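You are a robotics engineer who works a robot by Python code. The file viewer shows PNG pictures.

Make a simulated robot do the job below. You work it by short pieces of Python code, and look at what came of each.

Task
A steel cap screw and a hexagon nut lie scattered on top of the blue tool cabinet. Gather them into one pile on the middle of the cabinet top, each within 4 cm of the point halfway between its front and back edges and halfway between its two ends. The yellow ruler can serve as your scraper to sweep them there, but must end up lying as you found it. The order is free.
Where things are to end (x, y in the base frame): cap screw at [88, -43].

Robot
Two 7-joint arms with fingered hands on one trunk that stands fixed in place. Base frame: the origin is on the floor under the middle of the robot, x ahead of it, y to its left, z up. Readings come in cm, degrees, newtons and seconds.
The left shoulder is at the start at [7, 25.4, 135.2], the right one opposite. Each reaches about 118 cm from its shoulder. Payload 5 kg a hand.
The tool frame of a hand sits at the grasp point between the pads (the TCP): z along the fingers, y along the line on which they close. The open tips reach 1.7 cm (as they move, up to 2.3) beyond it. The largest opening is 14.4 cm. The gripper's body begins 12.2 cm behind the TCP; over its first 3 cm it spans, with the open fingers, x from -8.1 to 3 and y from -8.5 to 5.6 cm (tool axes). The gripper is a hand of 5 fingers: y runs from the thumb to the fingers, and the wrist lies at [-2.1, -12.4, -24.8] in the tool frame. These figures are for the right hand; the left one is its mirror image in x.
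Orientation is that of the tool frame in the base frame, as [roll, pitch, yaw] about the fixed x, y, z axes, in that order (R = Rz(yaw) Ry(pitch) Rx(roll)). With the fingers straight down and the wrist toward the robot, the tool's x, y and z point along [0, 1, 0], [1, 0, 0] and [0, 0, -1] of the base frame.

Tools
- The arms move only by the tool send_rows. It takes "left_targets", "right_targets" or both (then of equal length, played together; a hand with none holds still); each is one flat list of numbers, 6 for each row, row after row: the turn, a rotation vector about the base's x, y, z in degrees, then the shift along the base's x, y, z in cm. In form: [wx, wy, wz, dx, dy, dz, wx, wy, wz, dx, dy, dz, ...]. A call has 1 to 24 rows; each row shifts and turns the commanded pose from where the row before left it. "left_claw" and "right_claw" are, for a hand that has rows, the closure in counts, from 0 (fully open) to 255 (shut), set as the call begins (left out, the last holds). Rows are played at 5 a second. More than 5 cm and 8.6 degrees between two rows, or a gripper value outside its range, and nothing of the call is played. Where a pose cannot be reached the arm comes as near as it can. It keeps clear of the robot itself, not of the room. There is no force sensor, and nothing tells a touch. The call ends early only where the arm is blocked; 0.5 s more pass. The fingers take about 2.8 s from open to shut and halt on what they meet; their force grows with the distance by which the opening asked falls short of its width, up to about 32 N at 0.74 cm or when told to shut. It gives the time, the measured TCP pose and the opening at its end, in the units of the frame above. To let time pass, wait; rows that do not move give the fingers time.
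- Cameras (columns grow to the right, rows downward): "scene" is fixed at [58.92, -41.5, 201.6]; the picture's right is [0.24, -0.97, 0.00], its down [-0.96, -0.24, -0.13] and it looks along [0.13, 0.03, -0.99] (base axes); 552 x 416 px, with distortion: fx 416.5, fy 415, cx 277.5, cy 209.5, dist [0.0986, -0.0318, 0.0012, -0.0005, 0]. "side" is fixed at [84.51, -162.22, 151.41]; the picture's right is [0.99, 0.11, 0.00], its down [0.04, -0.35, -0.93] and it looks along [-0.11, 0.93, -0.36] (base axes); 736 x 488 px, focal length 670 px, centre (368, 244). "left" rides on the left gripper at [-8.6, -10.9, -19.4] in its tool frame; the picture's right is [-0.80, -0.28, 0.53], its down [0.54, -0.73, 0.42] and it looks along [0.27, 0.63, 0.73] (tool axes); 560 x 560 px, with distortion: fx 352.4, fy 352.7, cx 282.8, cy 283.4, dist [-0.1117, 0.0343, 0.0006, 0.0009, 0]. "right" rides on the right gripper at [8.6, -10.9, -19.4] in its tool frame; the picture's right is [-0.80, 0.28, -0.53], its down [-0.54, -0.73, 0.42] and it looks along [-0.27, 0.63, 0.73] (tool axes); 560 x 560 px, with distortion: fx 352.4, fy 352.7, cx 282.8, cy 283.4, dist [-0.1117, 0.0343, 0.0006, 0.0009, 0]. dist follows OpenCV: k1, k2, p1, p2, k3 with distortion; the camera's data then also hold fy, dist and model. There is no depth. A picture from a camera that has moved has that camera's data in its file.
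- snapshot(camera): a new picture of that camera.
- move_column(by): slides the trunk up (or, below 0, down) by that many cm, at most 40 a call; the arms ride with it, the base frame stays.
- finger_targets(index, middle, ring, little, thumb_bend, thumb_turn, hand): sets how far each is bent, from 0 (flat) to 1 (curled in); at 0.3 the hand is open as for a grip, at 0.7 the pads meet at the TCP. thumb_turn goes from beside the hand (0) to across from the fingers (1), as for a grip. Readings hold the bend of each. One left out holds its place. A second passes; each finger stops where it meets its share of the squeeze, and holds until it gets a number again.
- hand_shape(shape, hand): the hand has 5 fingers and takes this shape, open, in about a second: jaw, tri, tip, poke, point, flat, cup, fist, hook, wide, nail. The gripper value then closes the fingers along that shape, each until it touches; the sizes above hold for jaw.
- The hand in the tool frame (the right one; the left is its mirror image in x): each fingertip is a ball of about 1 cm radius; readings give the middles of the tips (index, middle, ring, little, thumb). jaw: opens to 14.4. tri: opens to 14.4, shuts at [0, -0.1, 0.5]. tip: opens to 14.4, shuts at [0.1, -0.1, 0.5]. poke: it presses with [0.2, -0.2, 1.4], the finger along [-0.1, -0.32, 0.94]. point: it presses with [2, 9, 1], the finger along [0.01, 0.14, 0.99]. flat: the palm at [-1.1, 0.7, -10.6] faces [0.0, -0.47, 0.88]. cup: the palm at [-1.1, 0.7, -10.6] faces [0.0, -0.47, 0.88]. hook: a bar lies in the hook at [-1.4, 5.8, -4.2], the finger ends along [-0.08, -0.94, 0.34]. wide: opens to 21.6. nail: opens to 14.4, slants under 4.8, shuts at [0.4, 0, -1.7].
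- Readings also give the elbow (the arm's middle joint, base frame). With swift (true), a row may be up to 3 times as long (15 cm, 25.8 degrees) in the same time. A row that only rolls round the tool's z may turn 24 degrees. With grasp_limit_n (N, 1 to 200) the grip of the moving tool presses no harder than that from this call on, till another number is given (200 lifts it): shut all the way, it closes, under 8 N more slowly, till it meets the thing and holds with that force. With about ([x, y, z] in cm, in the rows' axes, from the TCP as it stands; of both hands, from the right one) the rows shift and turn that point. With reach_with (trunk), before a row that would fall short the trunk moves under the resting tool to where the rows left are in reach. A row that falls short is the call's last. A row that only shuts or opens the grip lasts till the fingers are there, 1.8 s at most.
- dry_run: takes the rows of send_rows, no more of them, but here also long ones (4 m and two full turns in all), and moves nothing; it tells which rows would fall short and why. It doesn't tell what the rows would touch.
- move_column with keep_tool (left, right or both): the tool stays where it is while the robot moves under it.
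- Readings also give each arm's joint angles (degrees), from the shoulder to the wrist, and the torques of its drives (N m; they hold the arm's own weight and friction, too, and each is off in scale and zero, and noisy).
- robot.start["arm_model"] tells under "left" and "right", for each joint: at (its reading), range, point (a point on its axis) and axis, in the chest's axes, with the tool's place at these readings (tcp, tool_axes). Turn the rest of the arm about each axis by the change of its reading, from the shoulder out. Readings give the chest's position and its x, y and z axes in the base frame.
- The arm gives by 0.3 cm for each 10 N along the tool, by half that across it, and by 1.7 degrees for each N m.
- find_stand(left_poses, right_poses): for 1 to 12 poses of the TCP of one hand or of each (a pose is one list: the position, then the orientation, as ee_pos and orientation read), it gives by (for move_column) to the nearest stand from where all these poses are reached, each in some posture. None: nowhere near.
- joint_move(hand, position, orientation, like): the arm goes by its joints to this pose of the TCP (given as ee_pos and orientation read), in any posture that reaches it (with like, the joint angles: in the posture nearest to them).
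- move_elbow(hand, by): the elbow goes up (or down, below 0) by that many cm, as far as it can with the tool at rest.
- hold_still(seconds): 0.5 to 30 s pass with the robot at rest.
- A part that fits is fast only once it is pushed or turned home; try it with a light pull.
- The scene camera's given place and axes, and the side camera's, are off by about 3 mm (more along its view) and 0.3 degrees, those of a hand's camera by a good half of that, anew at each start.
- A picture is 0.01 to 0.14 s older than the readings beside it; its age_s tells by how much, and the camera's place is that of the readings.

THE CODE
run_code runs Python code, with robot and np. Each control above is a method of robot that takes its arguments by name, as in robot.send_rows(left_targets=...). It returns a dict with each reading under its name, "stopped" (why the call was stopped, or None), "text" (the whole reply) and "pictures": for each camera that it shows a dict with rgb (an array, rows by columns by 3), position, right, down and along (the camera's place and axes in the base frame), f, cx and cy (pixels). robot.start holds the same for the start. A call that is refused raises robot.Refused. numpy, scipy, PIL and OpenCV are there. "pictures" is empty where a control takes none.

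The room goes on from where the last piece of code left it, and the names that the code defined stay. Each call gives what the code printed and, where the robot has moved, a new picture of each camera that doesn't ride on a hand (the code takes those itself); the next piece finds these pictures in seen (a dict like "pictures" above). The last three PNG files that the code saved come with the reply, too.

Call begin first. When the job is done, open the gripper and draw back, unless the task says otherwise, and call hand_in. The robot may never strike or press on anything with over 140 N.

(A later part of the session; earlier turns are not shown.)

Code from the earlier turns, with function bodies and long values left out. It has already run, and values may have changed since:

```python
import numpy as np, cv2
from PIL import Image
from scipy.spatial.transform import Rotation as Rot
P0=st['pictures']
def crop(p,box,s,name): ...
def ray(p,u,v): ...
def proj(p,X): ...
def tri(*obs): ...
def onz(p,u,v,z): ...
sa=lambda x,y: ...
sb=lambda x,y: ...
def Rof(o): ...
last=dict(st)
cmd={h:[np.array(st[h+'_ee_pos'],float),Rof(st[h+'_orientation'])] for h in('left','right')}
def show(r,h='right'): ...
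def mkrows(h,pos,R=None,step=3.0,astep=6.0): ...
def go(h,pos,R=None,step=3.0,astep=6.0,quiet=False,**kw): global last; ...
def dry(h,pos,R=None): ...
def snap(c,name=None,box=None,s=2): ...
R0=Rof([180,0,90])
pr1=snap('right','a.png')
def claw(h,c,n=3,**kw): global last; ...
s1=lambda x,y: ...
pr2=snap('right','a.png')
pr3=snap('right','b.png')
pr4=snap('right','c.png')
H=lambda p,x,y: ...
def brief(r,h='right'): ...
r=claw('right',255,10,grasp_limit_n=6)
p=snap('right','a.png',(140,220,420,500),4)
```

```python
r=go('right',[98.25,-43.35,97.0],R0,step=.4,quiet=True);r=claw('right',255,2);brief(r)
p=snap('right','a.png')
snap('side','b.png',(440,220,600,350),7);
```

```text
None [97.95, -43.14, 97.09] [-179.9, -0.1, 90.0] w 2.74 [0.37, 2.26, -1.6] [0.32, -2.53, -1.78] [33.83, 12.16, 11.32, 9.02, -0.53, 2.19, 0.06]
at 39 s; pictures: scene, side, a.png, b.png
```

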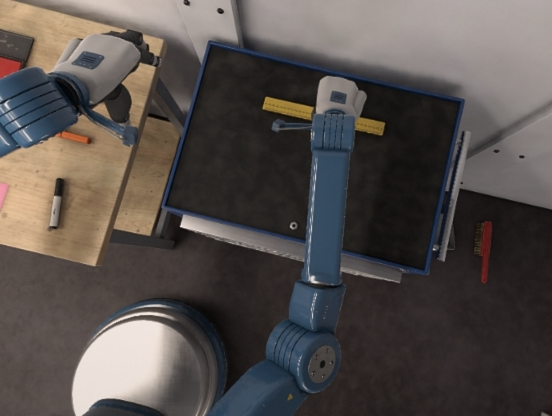

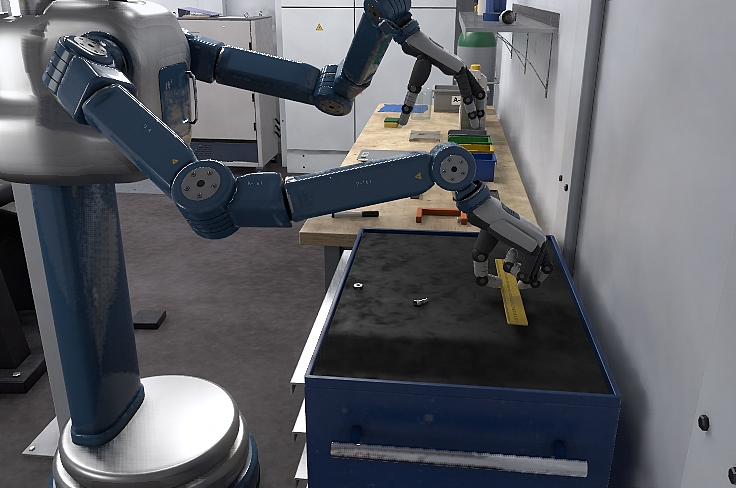

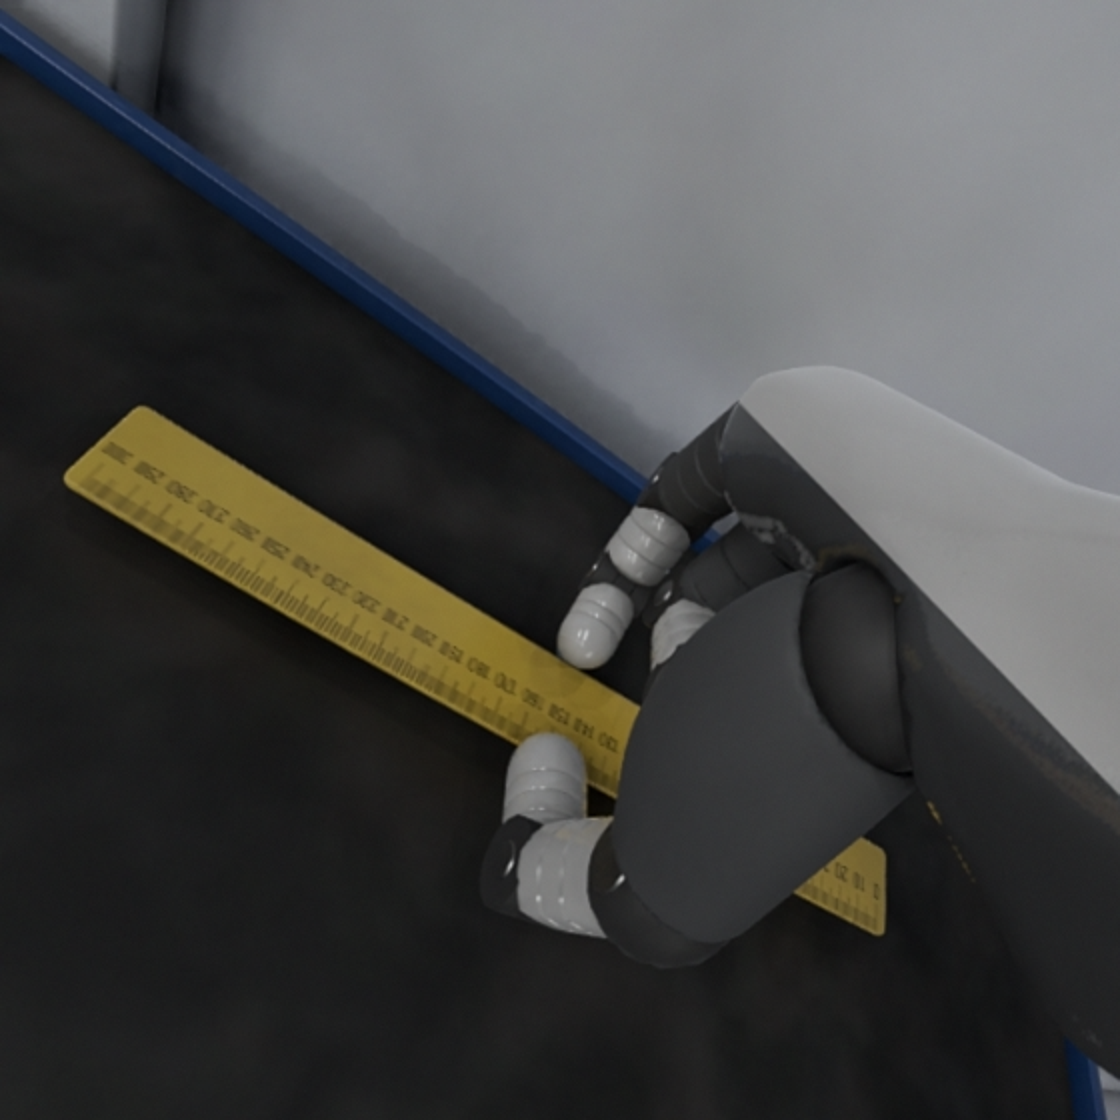

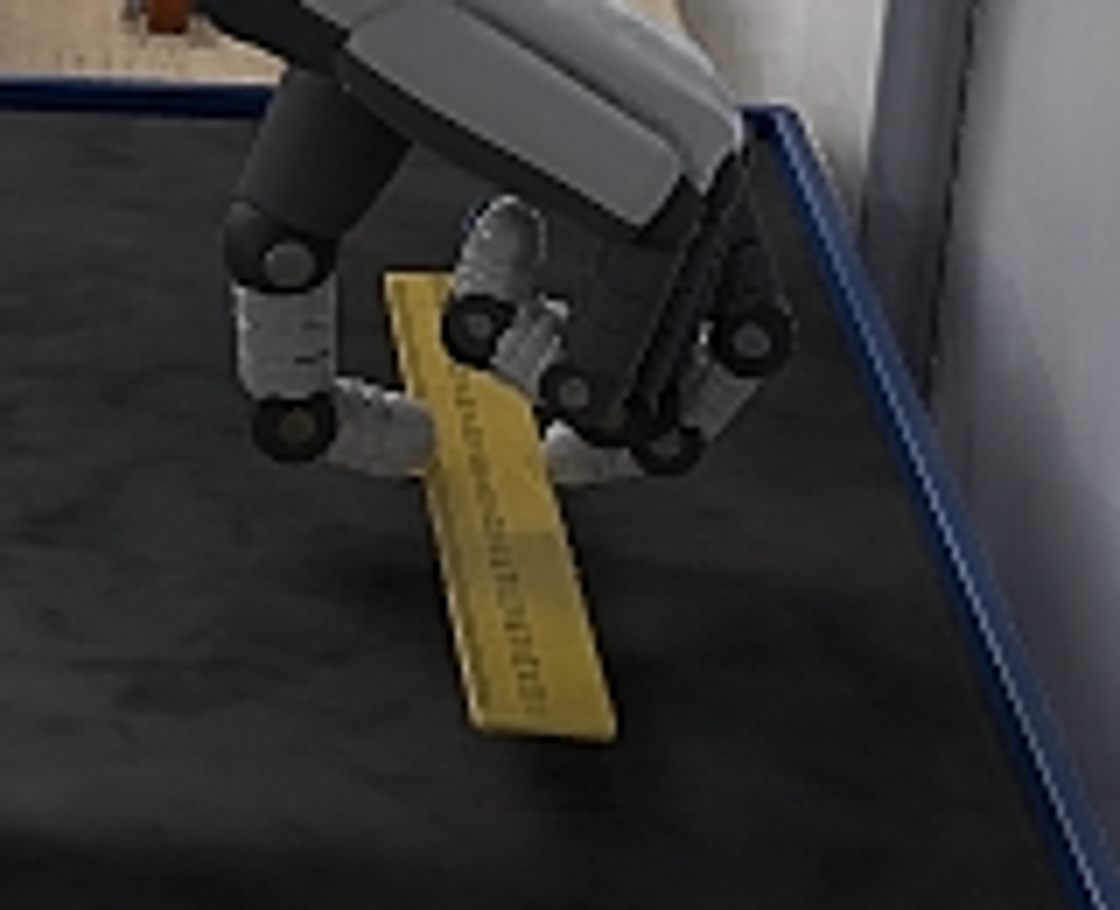

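```python
from scipy.optimize import least_squares
from scipy.ndimage import map_coordinates
L,W,T=31.2,3.5,0.28
BOX=np.array([[sx*L/2,sy*W/2,sz*T/2] for sx in(-1,1) for sy in(-1,1) for sz in(-1,1)])
def yel(p):
    a=p['rgb'].astype(float); return cv2.GaussianBlur((a[...,0]+a[...,1])/2-a[...,2],(0,0),.6)
def edgeobs(p,c,R,rng=6,off=(0,0)):
    Y=yel(p); V=c+R.apply(BOX); uv=proj(p,V)+off
    hull=cv2.convexHull(uv.astype(np.float32),returnPoints=False)[:,0]; cen=uv.mean(0); out=[]
    for i,j in zip(hull,np.roll(hull,-1)):
        ln=np.linalg.norm(uv[i]-uv[j])
        if ln<6: continue
        for t in np.linspace(.15 if ln<80 else .03,.85 if ln<80 else .97,int(min(30,max(5,ln/3)))):
            B=BOX[i]*(1-t)+BOX[j]*t
            q=proj(p,[c+R.apply(B),c+R.apply(B+(BOX[j]-BOX[i])*.01)])+off
            d=q[1]-q[0]; n=np.array([d[1],-d[0]])/np.linalg.norm(d)
            if n@(uv[i]*.5+uv[j]*.5-cen)<0:n=-n
            s=np.arange(-rng,rng+.01,.25); P=q[0]+s[:,None]*n
            if P.min()<1 or P[:,0].max()>Y.shape[1]-2 or P[:,1].max()>Y.shape[0]-2: continue
            v=map_coordinates(Y,[P[:,1],P[:,0]],order=1)
            if v.max()<45 or v[-1]>20: continue
            th=(v.max()+v[-1])/2; k=np.where(v>th)[0][-1]
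            if k>=len(s)-1: continue
            e=P[k]+(P[k+1]-P[k])*(v[k]-th)/(v[k]-v[k+1])
            out.append((B,n,e))
    return out
def fitruler(views,c,R,rngs=(8,4,3)):
    for rng in rngs:
        obs=[(p,off,w,edgeobs(p,c,R,rng if p['f']<400 else min(rng,4),off)) for p,off,w in views]
        def f(x):
            Rr=R*Rot.from_rotvec(x[3:]/15);res=[]
            for p,off,w,o in obs:
                if not o: continue
                B,n,e=[np.array(a) for a in zip(*o)]
                res.append(w*((proj(p,c+x[:3]+Rr.apply(B))+off-e)*n).sum(1))
            res.append(x*0.3)
            return np.concatenate(res)
        s=least_squares(f,np.zeros(6),loss='cauchy',f_scale=.5)
        c=c+s.x[:3];R=R*Rot.from_rotvec(s.x[3:]/15)
    return c,R,float(np.median(abs(s.fun))),[len(o[3]) for o in obs]
# ruler as found, from hand pictures
c0,Rr0,e,n=fitruler([(pr4,(0,0),1),(pr1,(0,0),.5),(pr2,(0,0),.5),(pr3,(0,0),.5)],np.array([98.15,-42.85,96.05]),R0)
print('as found',c0,Rr0.as_euler('xyz',degrees=True),e,n)
OFF={}
for k in('scene','side'):
    off=np.zeros(2)
    for it in range(4):
        o=edgeobs(P0[k],c0,Rr0,5,off);B,n,e=[np.array(a) for a in zip(*o)]
        off=off+np.linalg.lstsq(n,((e-proj(P0[k],c0+Rr0.apply(B))-off)*n).sum(1),rcond=None)[0]
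    OFF[k]=off;print(k,off)
def tcp(r,h='right'): return np.array(r[h+'_ee_pos']),Rof(r[h+'_orientation'])
G=[np.array([.35,-.15,-.75]),Rot.identity()]
def measure(save=True):
    global G,PR,PS,PC
    rr=robot.snapshot(camera='right');PR=rr['pictures']['right'];PS=snap('side');PC=snap('scene')
    t,Rt=tcp(rr if 'right_ee_pos' in rr else last)
    c,R,e,n=fitruler([(PR,(0,0),1),(PS,OFF['side'],.7),(PC,OFF['scene'],.4)],t+Rt.apply(G[0]),Rt*G[1])
    G=[Rt.inv().apply(c-t),Rt.inv()*R]
    print('ruler',c,R.as_euler('xyz',degrees=True),'in tool',G[0],G[1].as_rotvec(degrees=True),round(e,2),n)
    print(' bottom corners',(c+R.apply(BOX[1::2])).tolist().__repr__() if 0 else np.round(c+R.apply(BOX[1::2]),2).tolist())
    return c,R
c,R=measure()
im=cv2.resize(PR['rgb'],None,fx=2,fy=2)
for u in proj(PR,c+R.apply(BOX)): cv2.circle(im,tuple(np.round(u*2+.5).astype(int).tolist()),2,(255,0,0),-1)
Image.fromarray(im).save('a.png')
crop(pr1,(50,360,170,480),9,'b.png')
```

```text
as found [ 98.13 -42.91  96.13] [-175.54   -0.49   90.47] 0.15603344936101593 [54, 60, 74, 51]
scene [ 3.54 -2.06]
side [ 0.84 -0.72]
ruler [ 97.86 -42.84  98.03] [-174.53    0.96   90.76] in tool [ 0.3  -0.09 -0.94] [ 5.37 -1.1  -0.71] 0.12 [70, 45, 46]
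 bottom corners [[96.31, -58.46, 98.32], [99.79, -58.42, 97.98], [95.9, -27.27, 97.79], [99.38, -27.22, 97.46]]
at 39 s; pictures: a.png, b.png
```

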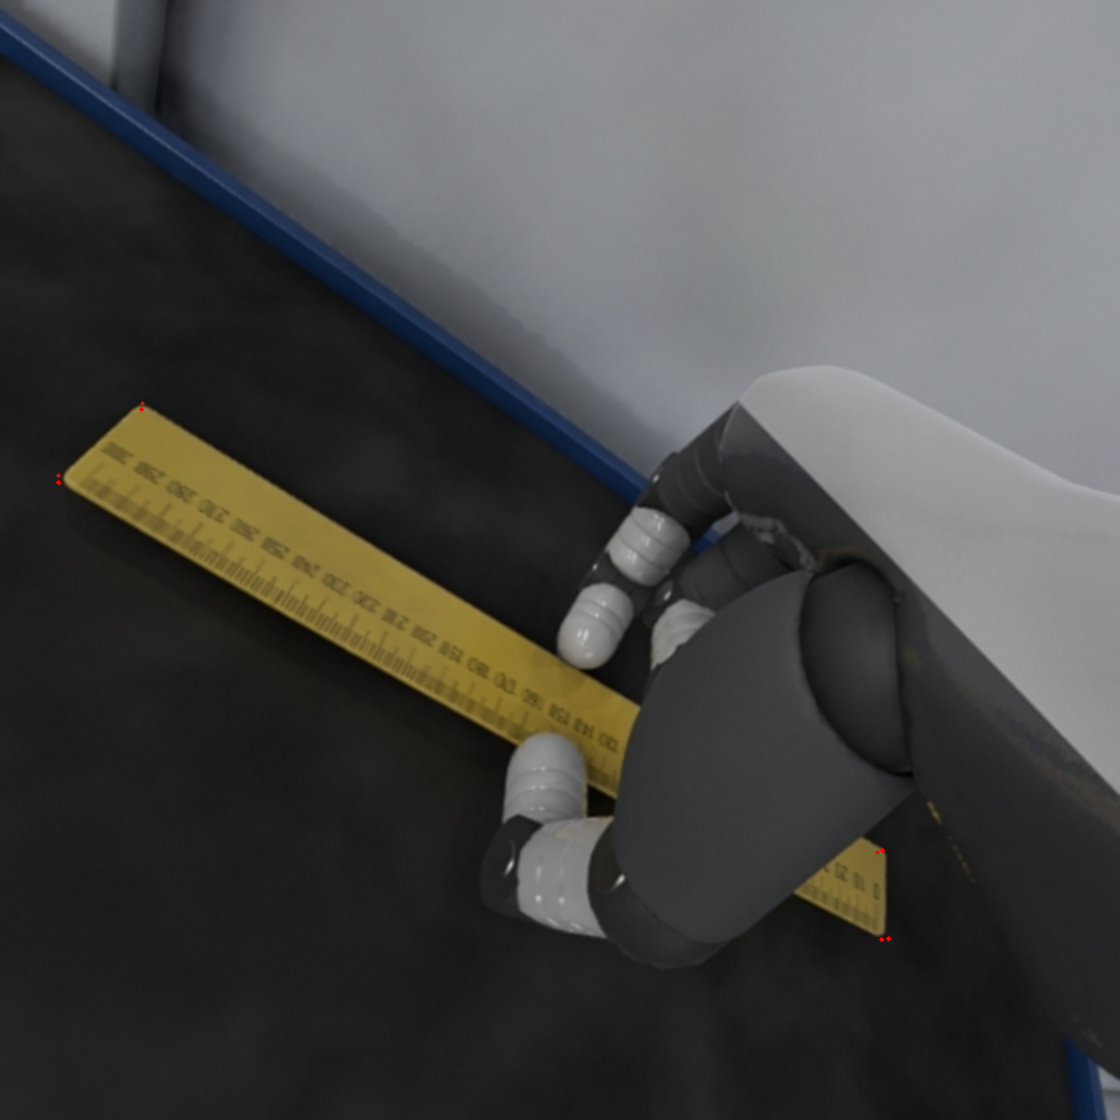

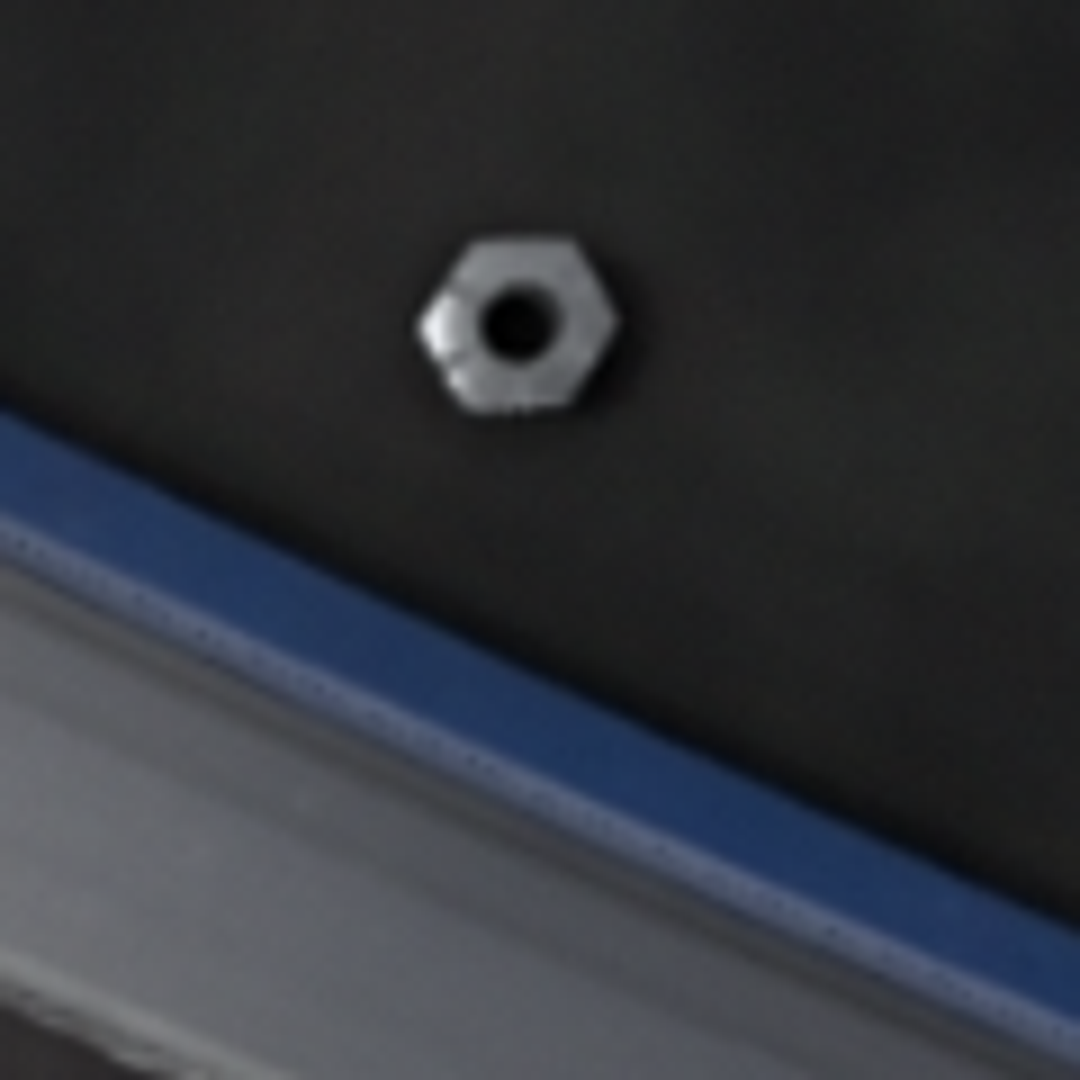

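```python
Z=lambda x,y,z:onz(pr1,50+x/9-.5,360+y/9-.5,z)
print('nut corners',[Z(*a,96.8)[:2] for a in[(415,328),(470,236),(572,236),(622,318),(572,410),(470,416)]],Z(519,323,96.8))
print('rim inner',Z(0,403,97.1),Z(1080,935,97.1),'outer',Z(0,520,97.1),Z(1080,1030,97.1))
views=[(pr4,1),(pr1,.5),(pr2,.5),(pr3,.5)]
obs=[(p,w,edgeobs(p,c0,Rr0,3)) for p,w in views]
def f(x):
    Rr=Rof([180,0,90+x[3]]);res=[]
    for p,w,o in obs:
        B,n,e=[np.array(a) for a in zip(*o)]
        res.append(w*((proj(p,c0+x[:3]+Rr.apply(B*x[4:7]/[L,W,T]))-e)*n).sum(1))
    return np.concatenate(res+[[(x[6]-.3)*5]])
s=least_squares(f,[0,0,0,0,L,W,T],loss='cauchy',f_scale=.5);print(c0+s.x[:3],s.x[3:],np.median(abs(s.fun)))
def Rpush(phi,th):  # +x end of ruler points at azimuth phi from +y towards +x, th below level
    return Rot.from_euler('z',-phi,degrees=True)*Rot.from_euler('x',-th,degrees=True)*R0
for phi,th,E in[(30,25,(68.5,-43.8)),(45,25,(71,-40)),(60,20,(74,-38)),(90,15,(74,-40)),(100,10,(86,-42)),(55,10,(80,-50))]:
    Rt=Rpush(phi,th);t=np.array([*E,96.2])-Rt.apply([15.9,0,-.7])
    print(phi,th,t,Rt.as_euler('xyz',degrees=True));
    rows,_=mkrows('right',t,Rt,8,15)
    print('   ',robot.dry_run(right_targets=[float(x) for row in rows for x in row])['text'].split('right fingertips')[0])
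```

```text
nut corners [array([ 68.23, -41.4 ]), array([ 69.29, -41.37]), array([ 69.78, -42.27]), array([ 69.28, -43.17]), array([ 68.23, -43.21]), array([ 67.72, -42.35])] [ 68.75 -42.28  96.8 ]
rim inner [ 65.79 -38.45  97.1 ] [ 65.77 -50.48  97.1 ] outer [ 64.88 -39.07  97.1 ] [ 64.95 -50.9   97.1 ]
[ 98.11 -42.88  96.14] [ 0.25 31.22  3.38  0.29] 0.14355309091881896
30 25 [ 61.15 -56.54 102.29] [180.  25.  60.]
    every row is in reach

45 25 [ 60.6  -50.4  102.29] [180.  25.  45.]
    every row is in reach

60 20 [ 60.85 -45.59 100.98] [180.  20.  30.]
    every row is in reach

90 15 [ 58.46 -40.    99.64] [180.  15.   0.]
    every row is in reach

100 10 [ 70.46 -39.26  98.27] [180.  10. -10.]
    every row is in reach

55 10 [ 67.07 -59.05  98.27] [180.  10.  35.]
    every row is in reach
at 39 s; pictures: scene, side
```

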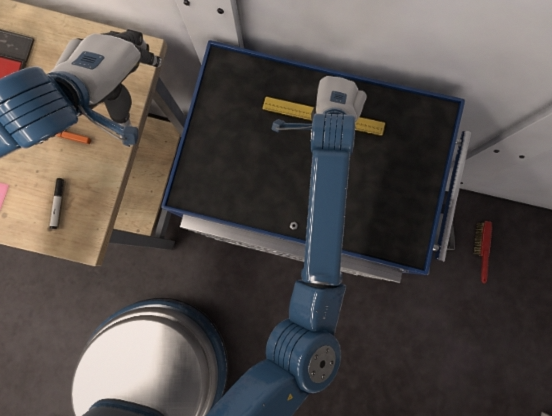

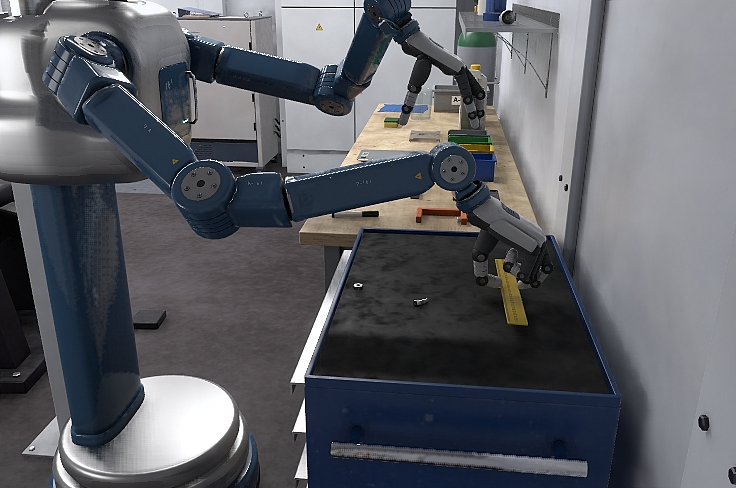

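```python
L,W,T=31.22,3.38,0.29
BOX=np.array([[sx*L/2,sy*W/2,sz*T/2] for sx in(-1,1) for sy in(-1,1) for sz in(-1,1)])
c0=np.array([98.11,-42.88,96.14]);Rr0=Rof([180,0,90.25]);MAT=96.0
for k in('scene','side'):
    off=OFF[k]
    for it in range(3):
        o=edgeobs(P0[k],c0,Rr0,4,off);B,n,e=[np.array(a) for a in zip(*o)]
        off=off+np.linalg.lstsq(n,((e-proj(P0[k],c0+Rr0.apply(B))-off)*n).sum(1),rcond=None)[0]
    OFF[k]=off;print(k,off)
c,R=measure()
def rpose(corner,phi,th,end=-1):
    # TCP pose that puts the leading bottom corner of the given ruler end at 'corner'
    Rr=Rot.from_euler('z',phi-90,degrees=True)*Rot.from_euler('x',-end*th,degrees=True)*R0
    cc=np.array(corner,float)-Rr.apply([end*L/2,W/2,T/2])
    Rt=Rr*G[1].inv()
    return cc-Rt.apply(G[0]),Rt
un=lambda phi:(np.array([np.cos(np.radians(phi)),np.sin(np.radians(phi))]),np.array([np.sin(np.radians(phi)),-np.cos(np.radians(phi))]))
N=np.array([68.75,-42.28]);u,n=un(12)
C=N-1.7*n-1.1*u;print(C)
t,Rt=rpose([*C,MAT+3.0],12,6.5);print(t,Rt.as_euler('xyz',degrees=True))
r=go('left',[70,14,126],step=3,quiet=True);brief(r,'left')
r=go('right',[95,-42,102],R0,step=1.0,quiet=True);brief(r)
dry('right',t,Rt)
```

```text
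scene [ 3.58 -2.1 ]
side [ 0.93 -0.53]
ruler [ 97.86 -42.83  98.  ] [-177.88    1.05   90.7 ] in tool [ 0.31 -0.09 -0.91] [ 2.01 -1.17 -0.68] 0.11 [70, 47, 46]
 bottom corners [[96.36, -58.46, 98.2], [99.74, -58.42, 98.08], [95.98, -27.24, 97.63], [99.36, -27.21, 97.5]]
[ 67.32 -40.85]
[ 81.96 -36.13  99.97] [178.07  -7.68  11.34]
None [70.11, 14.24, 126.12] [-179.8, -0.2, 90.0] w 14.36 [-0.94, 7.99, 0.5] [0.02, -8.4, 0.36] [46.5, 4.79, 16.91, -0.83, -1.68, 1.5, -0.03]
None [94.81, -41.85, 102.21] [-180.0, -0.1, 90.0] w 2.67 [0.28, 2.23, -1.63] [0.45, -2.55, -1.68] [32.73, 12.21, 12.74, 8.36, -0.58, 2.13, -0.16]
every row is in reach
right fingertips at the last pose, as now bent (base frame): [[82.3, -38.1, 101.8], [79.5, -35.8, 108.1], [76.9, -36.0, 108.8], [75.3, -36.2, 109.3], [81.5, -33.3, 101.7]]
at 44 s; pictures: scene, side
```

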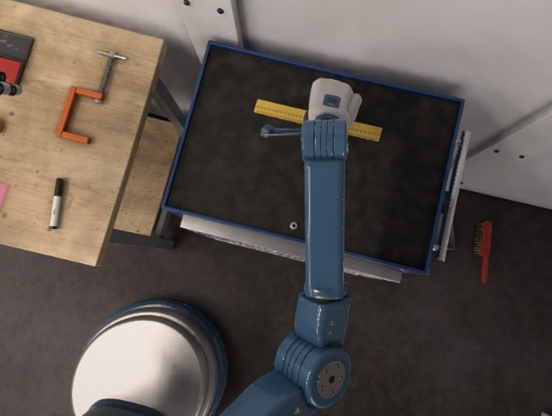

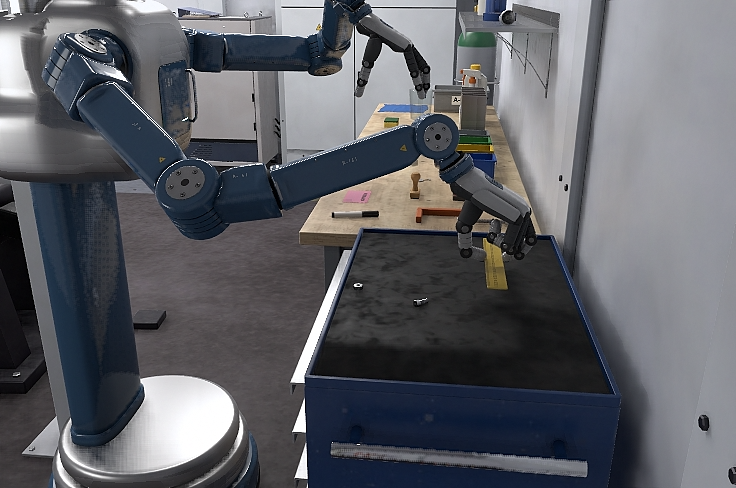

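```python
c,R=measure()
r=go('right',[84,-37,102],R0,step=1.5,quiet=True)
t,Rt=rpose([*C,MAT+3.0],12,6.5)
r=go('right',t,Rt,step=1.0,astep=4,quiet=True);r=claw('right',255,2);show(r)
c,R=measure()
crop(PR,(0,0,560,560),2,'a.png');crop(PS,(300,200,560,350),5,'b.png')
```

```text
ruler [ 94.7  -41.62 102.81] [-179.86    4.74   88.59] in tool [ 0.23 -0.11 -0.6 ] [ 0.2  -4.83  1.42] 0.08 [71, 33, 47]
 bottom corners [[92.62, -57.14, 103.96], [96.0, -57.22, 103.95], [93.39, -26.04, 101.38], [96.77, -26.12, 101.37]]
stopped None t 52.1 right [81.84, -36.03, 100.31] [179.6, -11.7, 13.4] w 0.02 bend [0.75, 1.0, 1.0, 1.0, 0.57, 1.0]
  tips [[0.52, 0.54, -1.59], [-1.17, -0.32, -8.39], [-3.65, -0.62, -9.36], [-5.35, -0.81, -10.01], [0.24, -1.04, -1.81]] 
  q [42.9, 28.6, -32.0, 96.4, 4.3, -115.3, 96.1] tau [27.69, 9.99, 9.75, 8.14, -2.45, 0.64, -0.1] elbow [38.04, -46.05, 106.6]
ruler [ 82.   -35.91 100.08] [-179.75   -5.29   12.72] in tool [ 0.14 -0.08  0.26] [ 0.54 -6.41  0.67] 0.01 [0, 0, 1]
 bottom corners [[66.48, -37.68, 98.51], [67.23, -40.97, 98.49], [96.81, -30.83, 101.38], [97.55, -34.13, 101.37]]
at 52 s; pictures: scene, side, a.png, b.png
```

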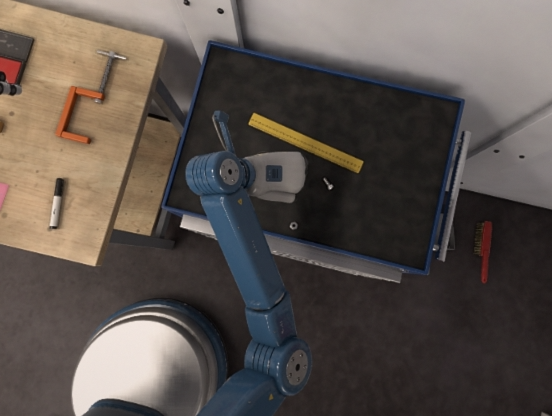

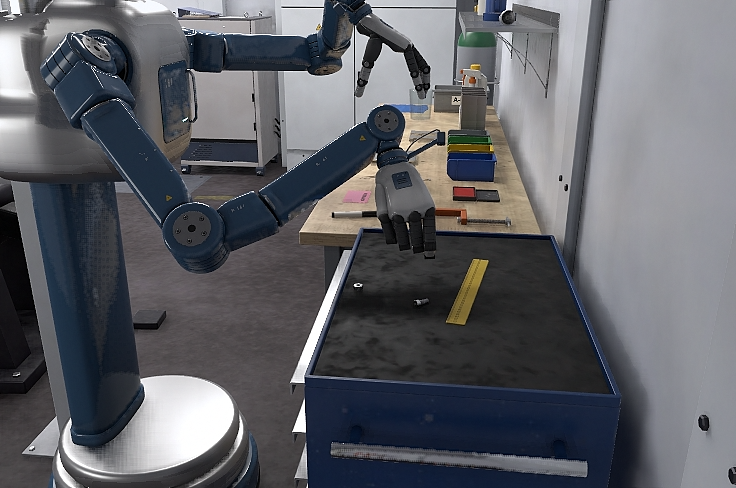

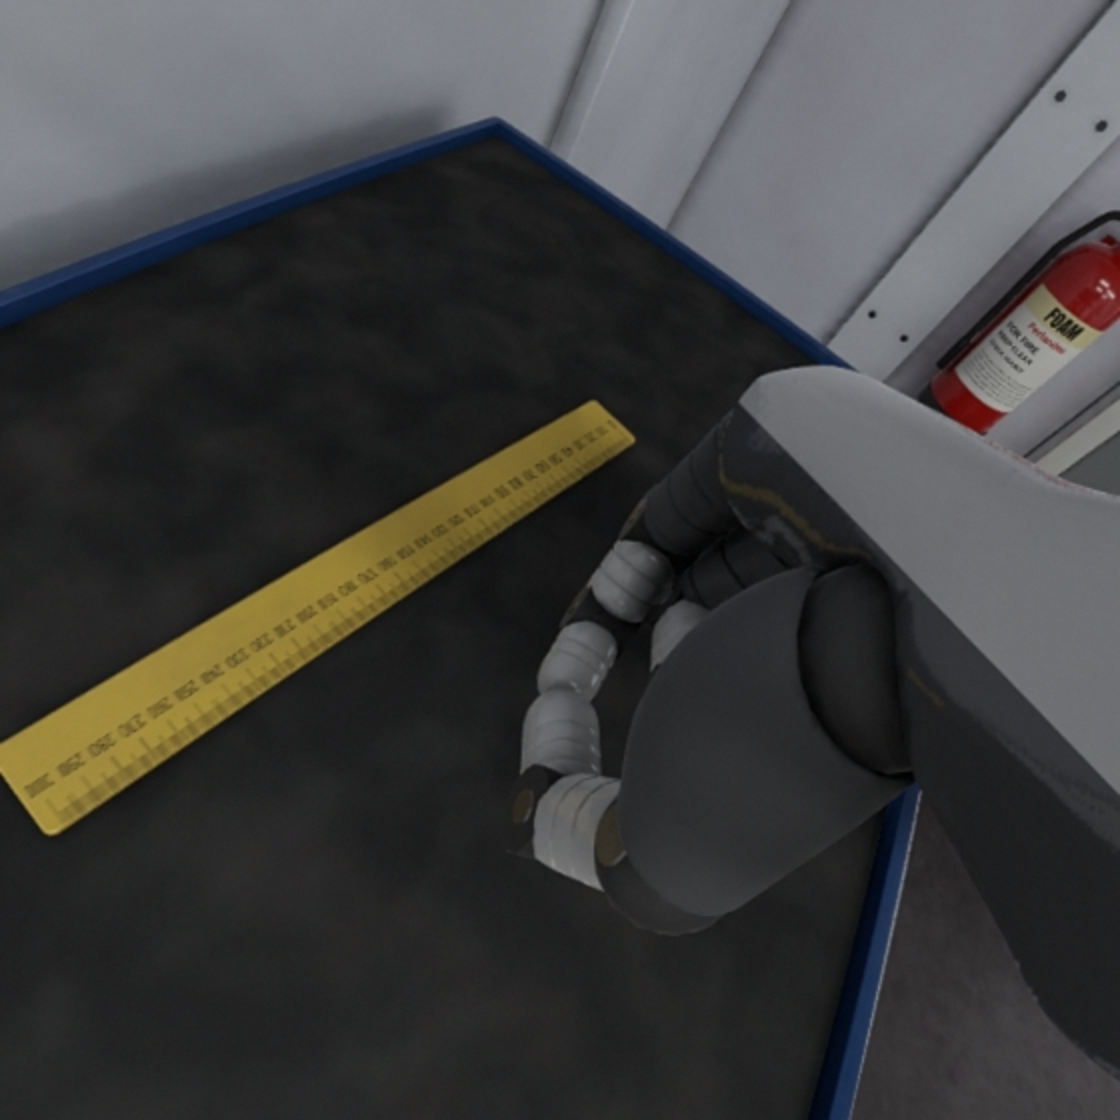

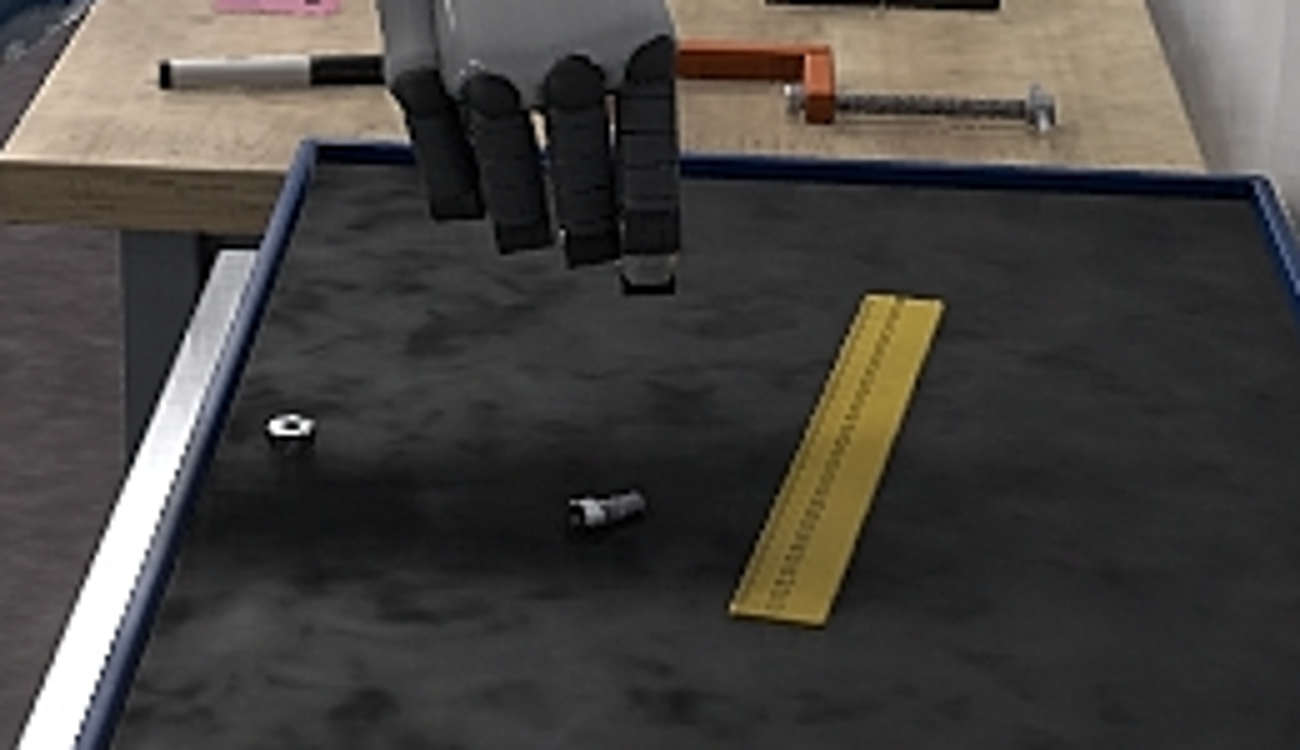

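```python
def flatfit(views,xy,yaw,rngs=(8,5,3,3)):
    x0=np.array([xy[0],xy[1],yaw],float)
    for rng in rngs:
        c=np.array([x0[0],x0[1],MAT+T/2]);R=Rof([180,0,x0[2]])
        obs=[(p,off,w,edgeobs(p,c,R,rng,off)) for p,off,w in views]
        def f(x):
            Rr=Rof([180,0,x[2]]);res=[(x-x0)*[.1,.1,.03]]
            for p,off,w,o in obs:
                if not o: continue
                B,n,e=[np.array(a) for a in zip(*o)]
                res.append(w*((proj(p,np.array([x[0],x[1],MAT+T/2])+Rr.apply(B))+off-e)*n).sum(1))
            return np.concatenate(res)
        s=least_squares(f,x0,loss='cauchy',f_scale=.7);x0=s.x
    return x0,round(float(np.median(abs(s.fun))),2),[len(o[3]) for o in obs]
SC=lambda u,v,z:onz(PC,u-OFF['scene'][0],v-OFF['scene'][1],z)
a=SC(250,119.5,96.3);b=SC(361.5,167.5,96.3);print(a,b)
x,e,n=flatfit([(PR,(0,0),1),(PS,OFF['side'],.7),(PC,OFF['scene'],.5)],(a+b)[:2]/2,np.degrees(np.arctan2(*(a-b)[1::-1])));print(x,e,n)
RX=x
r=claw('right',168,6,grasp_limit_n=6);brief(r)
Ry=lambda yaw:Rof([180,0,yaw])
r=go('right',[RX[0],RX[1]-.3,102],Ry(RX[2]),step=2,astep=6)
r=robot.move_column(by=10,keep_tool='right');show(r);print(r['chest position'],r['left_ee_pos'])
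cmd['left'][0]=cmd['left'][0]+[0,0,10]
for P,yaw in[([82,-36,95.4],12),([88,-28,95.4],12),([98,-27,95.4],60),([74,-33,95.4],90),([79,-34,95.4],125),([98.2,-43,95.4],90)]:
    rows,_=mkrows('right',P,Ry(yaw),8,15)
    print(P,yaw,robot.dry_run(right_targets=[float(x) for row in rows for x in row])['text'].split('right fingertips')[0])
```

```text
[ 92.81 -24.73  96.3 ] [ 87.3  -55.76  96.3 ]
[ 90.65 -40.18  79.58] 0.34 [80, 55, 70]
None [81.84, -36.03, 100.32] [179.6, -11.7, 13.4] w 4.91 [0.22, 3.49, -1.62] [0.17, -3.61, -1.71] [28.66, 10.42, 10.78, 9.2, -2.34, 0.63, 0.03]
stopped None t 57.6 right [90.42, -40.38, 101.86] [180.0, -0.3, 79.6] w 4.91 bend [0.65, 0.93, 0.95, 0.96, 0.48, 1.0]
  tips [[0.22, 3.49, -1.62], [-1.16, -0.53, -6.7], [-3.59, -1.02, -7.77], [-5.2, -1.14, -8.69], [0.17, -3.61, -1.71]] 
  q [51.5, 39.7, -35.7, 83.3, 36.3, -78.4, 32.2] tau [30.06, 13.62, 13.36, 7.96, -1.48, 1.69, 0.06] elbow [37.71, -53.54, 114.32]
stopped None t 59.6 right [90.5, -40.13, 101.85] [-179.9, -0.3, 79.6] w 4.91 bend [0.65, 0.93, 0.95, 0.96, 0.48, 1.0]
  tips [[0.22, 3.49, -1.62], [-1.16, -0.53, -6.7], [-3.59, -1.02, -7.77], [-5.2, -1.14, -8.69], [0.17, -3.61, -1.71]] 
  q [46.1, 38.8, -38.0, 79.3, 33.6, -69.4, 33.5] tau [30.25, 15.61, 13.96, 8.57, -1.49, 1.7, 0.08] elbow [36.33, -52.96, 120.76]
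[0.87, -0.23, 145.04] [69.99, 14.25, 136.06]
[82, -36, 95.4] 12 every row is in reach

[88, -28, 95.4] 12 every row is in reach

[98, -27, 95.4] 60 every row is in reach

[74, -33, 95.4] 90 every row is in reach

[79, -34, 95.4] 125 every row is in reach

[98.2, -43, 95.4] 90 every row is in reach
at 60 s; pictures: scene, side
```

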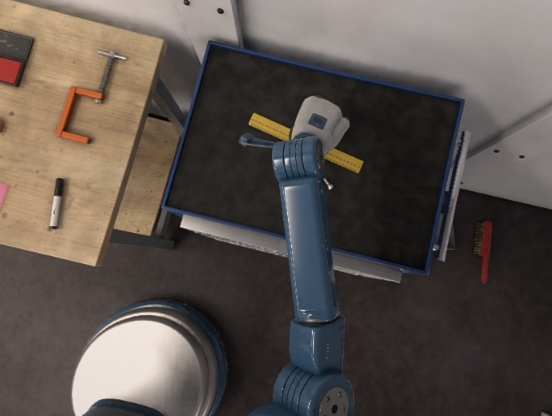

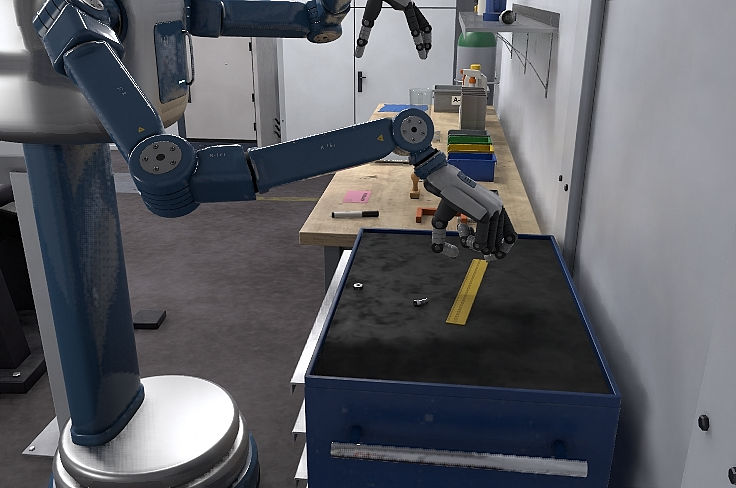

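```python
def loc(guess,pic=True):
    global PR,PS,PC
    PR=snap('right');PS=snap('side');PC=snap('scene')
    x,e,n=flatfit([(PR,(0,0),1),(PS,OFF['side'],.6),(PC,OFF['scene'],.4)],guess[:2],guess[2],(6,4,3))
    t,Rt=tcp(last);print('ruler',x,e,n,'in tool',Rt.inv().apply(np.array([x[0],x[1],MAT+T/2])-t),'dyaw',round(x[2]-last['right_orientation'][2],1))
    return x
RX=loc(RX)
Rt=Ry(RX[2]);tg=np.array([RX[0],RX[1],0])-Rt.apply([.3,-.08,0])
r=go('right',[tg[0],tg[1],97.0],Rt,step=1,right_claw=171,quiet=True);r=claw('right',171,2);brief(r)
err=np.array(r['right_ee_pos'])-cmd['right'][0];print(err)
RX=loc(RX);tg=np.array([RX[0],RX[1],0])-Rt.apply([.3,-.08,0])
for z in (96.2,95.7,95.45,95.2,95.0):
    r=go('right',[tg[0]-err[0],tg[1]-err[1],z],Rt,step=.5,quiet=True);r=claw('right',171,1);print(z,end=' ');brief(r)
RX=loc(RX)
crop(PR,(140,220,420,500),4,'a.png')
```

```text
ruler [ 90.45 -40.19  79.27] 0.11 [54, 56, 48] in tool [ 0.16 -0.    5.72] dyaw -0.3
None [90.35, -40.26, 96.92] [180.0, -0.3, 79.6] w 4.56 [0.16, 3.37, -1.56] [0.18, -3.45, -1.82] [29.53, 15.85, 14.2, 8.72, -1.34, 1.84, 0.13]
[-0.13  0.24 -0.08]
ruler [ 90.6  -40.19  79.34] 0.28 [68, 40, 47] in tool [0.11 0.23 0.78] dyaw -0.3
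96.2 None [90.51, -40.56, 96.28] [180.0, -0.3, 79.6] w 4.56 [0.16, 3.37, -1.56] [0.18, -3.45, -1.82] [29.75, 15.29, 13.0, 8.82, -1.35, 2.01, -0.09]
95.7 None [90.73, -40.59, 95.69] [180.0, -0.3, 79.6] w 4.56 [0.16, 3.37, -1.56] [0.18, -3.45, -1.82] [29.7, 16.44, 12.37, 9.21, -1.24, 1.83, 0.0]
95.45 None [90.59, -40.53, 95.45] [179.9, -0.3, 79.6] w 4.44 [0.21, 3.4, -1.65] [0.18, -3.45, -1.82] [28.99, 16.28, 11.73, 9.29, -1.4, 1.77, -0.08]
95.2 None [90.55, -40.53, 95.35] [179.8, -0.4, 79.5] w 4.56 [0.23, 3.39, -1.67] [0.18, -3.45, -1.82] [26.98, 14.27, 12.63, 7.68, -1.04, 1.49, 0.01]
95.0 None [90.6, -40.53, 95.25] [179.7, -0.4, 79.5] w 4.56 [0.21, 3.41, -1.64] [0.18, -3.45, -1.82] [26.62, 14.71, 10.73, 7.63, -0.81, 1.29, -0.01]
ruler [ 90.46 -40.16  79.5 ] 0.13 [72, 33, 48] in tool [ 0.35 -0.2  -0.89] dyaw -0.0
at 66 s; pictures: scene, side, a.png
```

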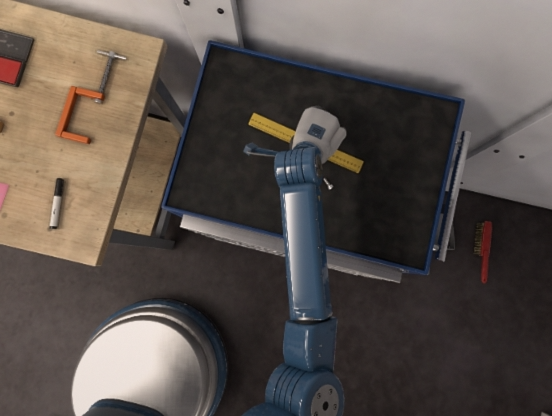

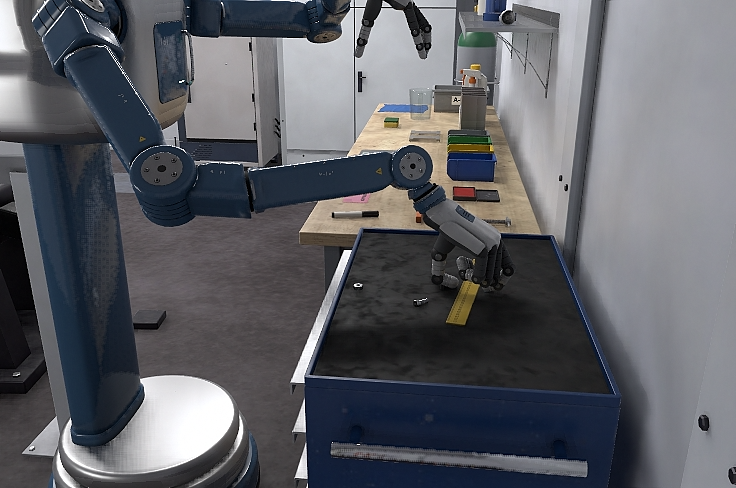

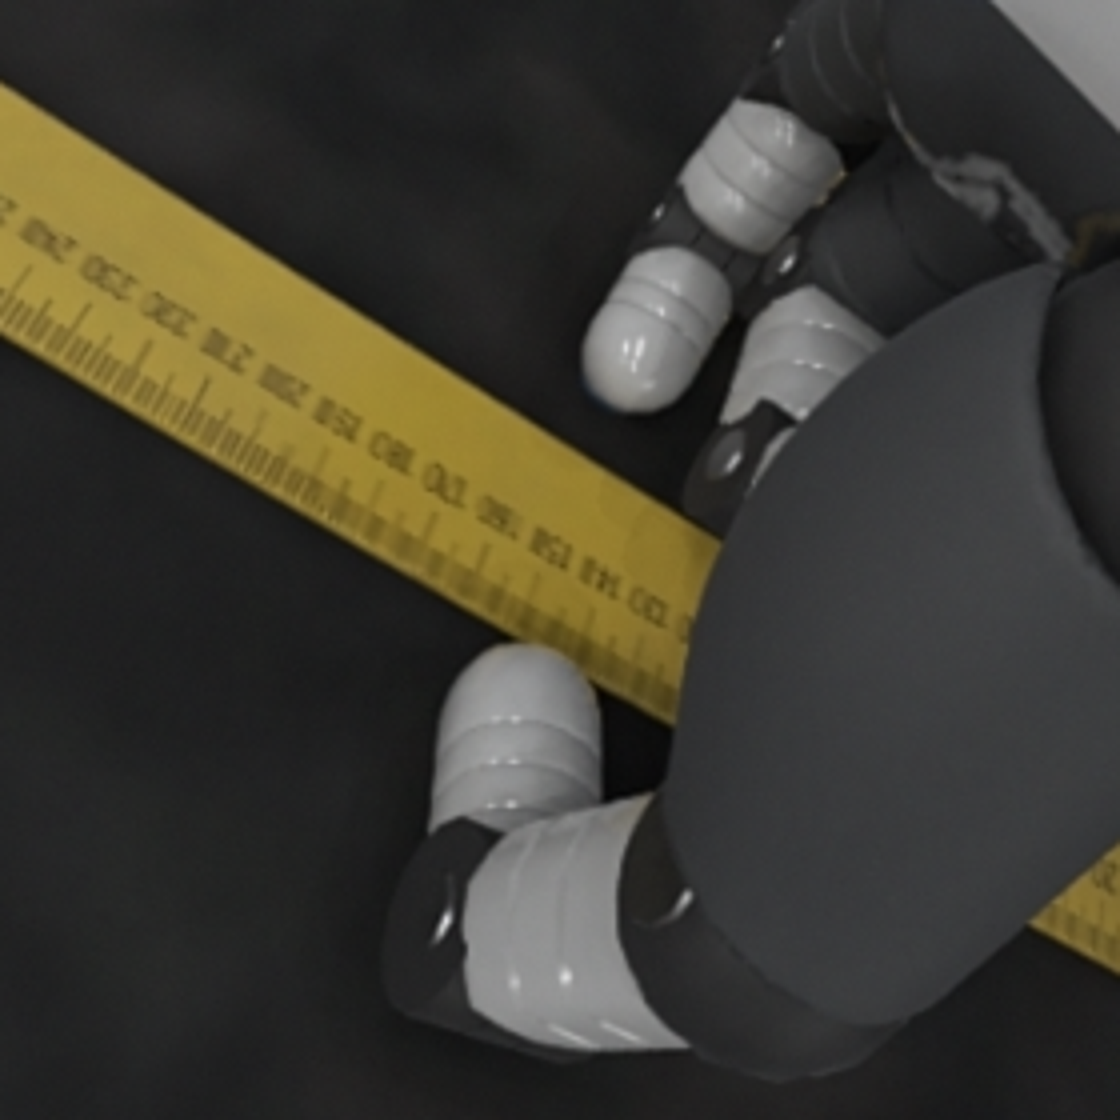

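```python
r=claw('right',255,9,grasp_limit_n=6);brief(r)
p=cmd['right'][0].copy();p[2]=95.3
r=go('right',p,step=.5,quiet=True);brief(r)
RX=loc(RX)
r=go('right',p+[0,5,0],step=.8,quiet=True);brief(r)
RX=loc(RX+[0,5,0])
crop(PR,(0,0,560,560),2,'a.png')
```

```text
None [90.66, -40.59, 95.32] [179.8, -0.4, 79.5] w 2.85 [0.38, 2.31, -1.65] [0.29, -2.57, -1.72] [26.58, 14.8, 11.52, 7.22, -0.56, 1.14, 0.02]
None [90.54, -40.51, 95.39] [179.9, -0.4, 79.6] w 2.78 [0.38, 2.31, -1.65] [0.29, -2.57, -1.72] [28.17, 16.46, 12.52, 7.46, -1.19, 1.49, -0.15]
ruler [ 90.37 -40.19  78.97] 0.14 [69, 31, 47] in tool [ 0.29 -0.22 -0.75] dyaw -0.6
None [90.43, -35.44, 95.41] [179.9, -0.4, 79.5] w 2.78 [0.41, 2.26, -1.57] [0.29, -2.57, -1.72] [28.72, 13.47, 12.54, 9.47, -1.12, 1.8, -0.05]
ruler [ 90.58 -35.1   78.73] 0.24 [69, 31, 49] in tool [ 0.37  0.08 -0.73] dyaw -0.8
at 72 s; pictures: scene, side, a.png
```

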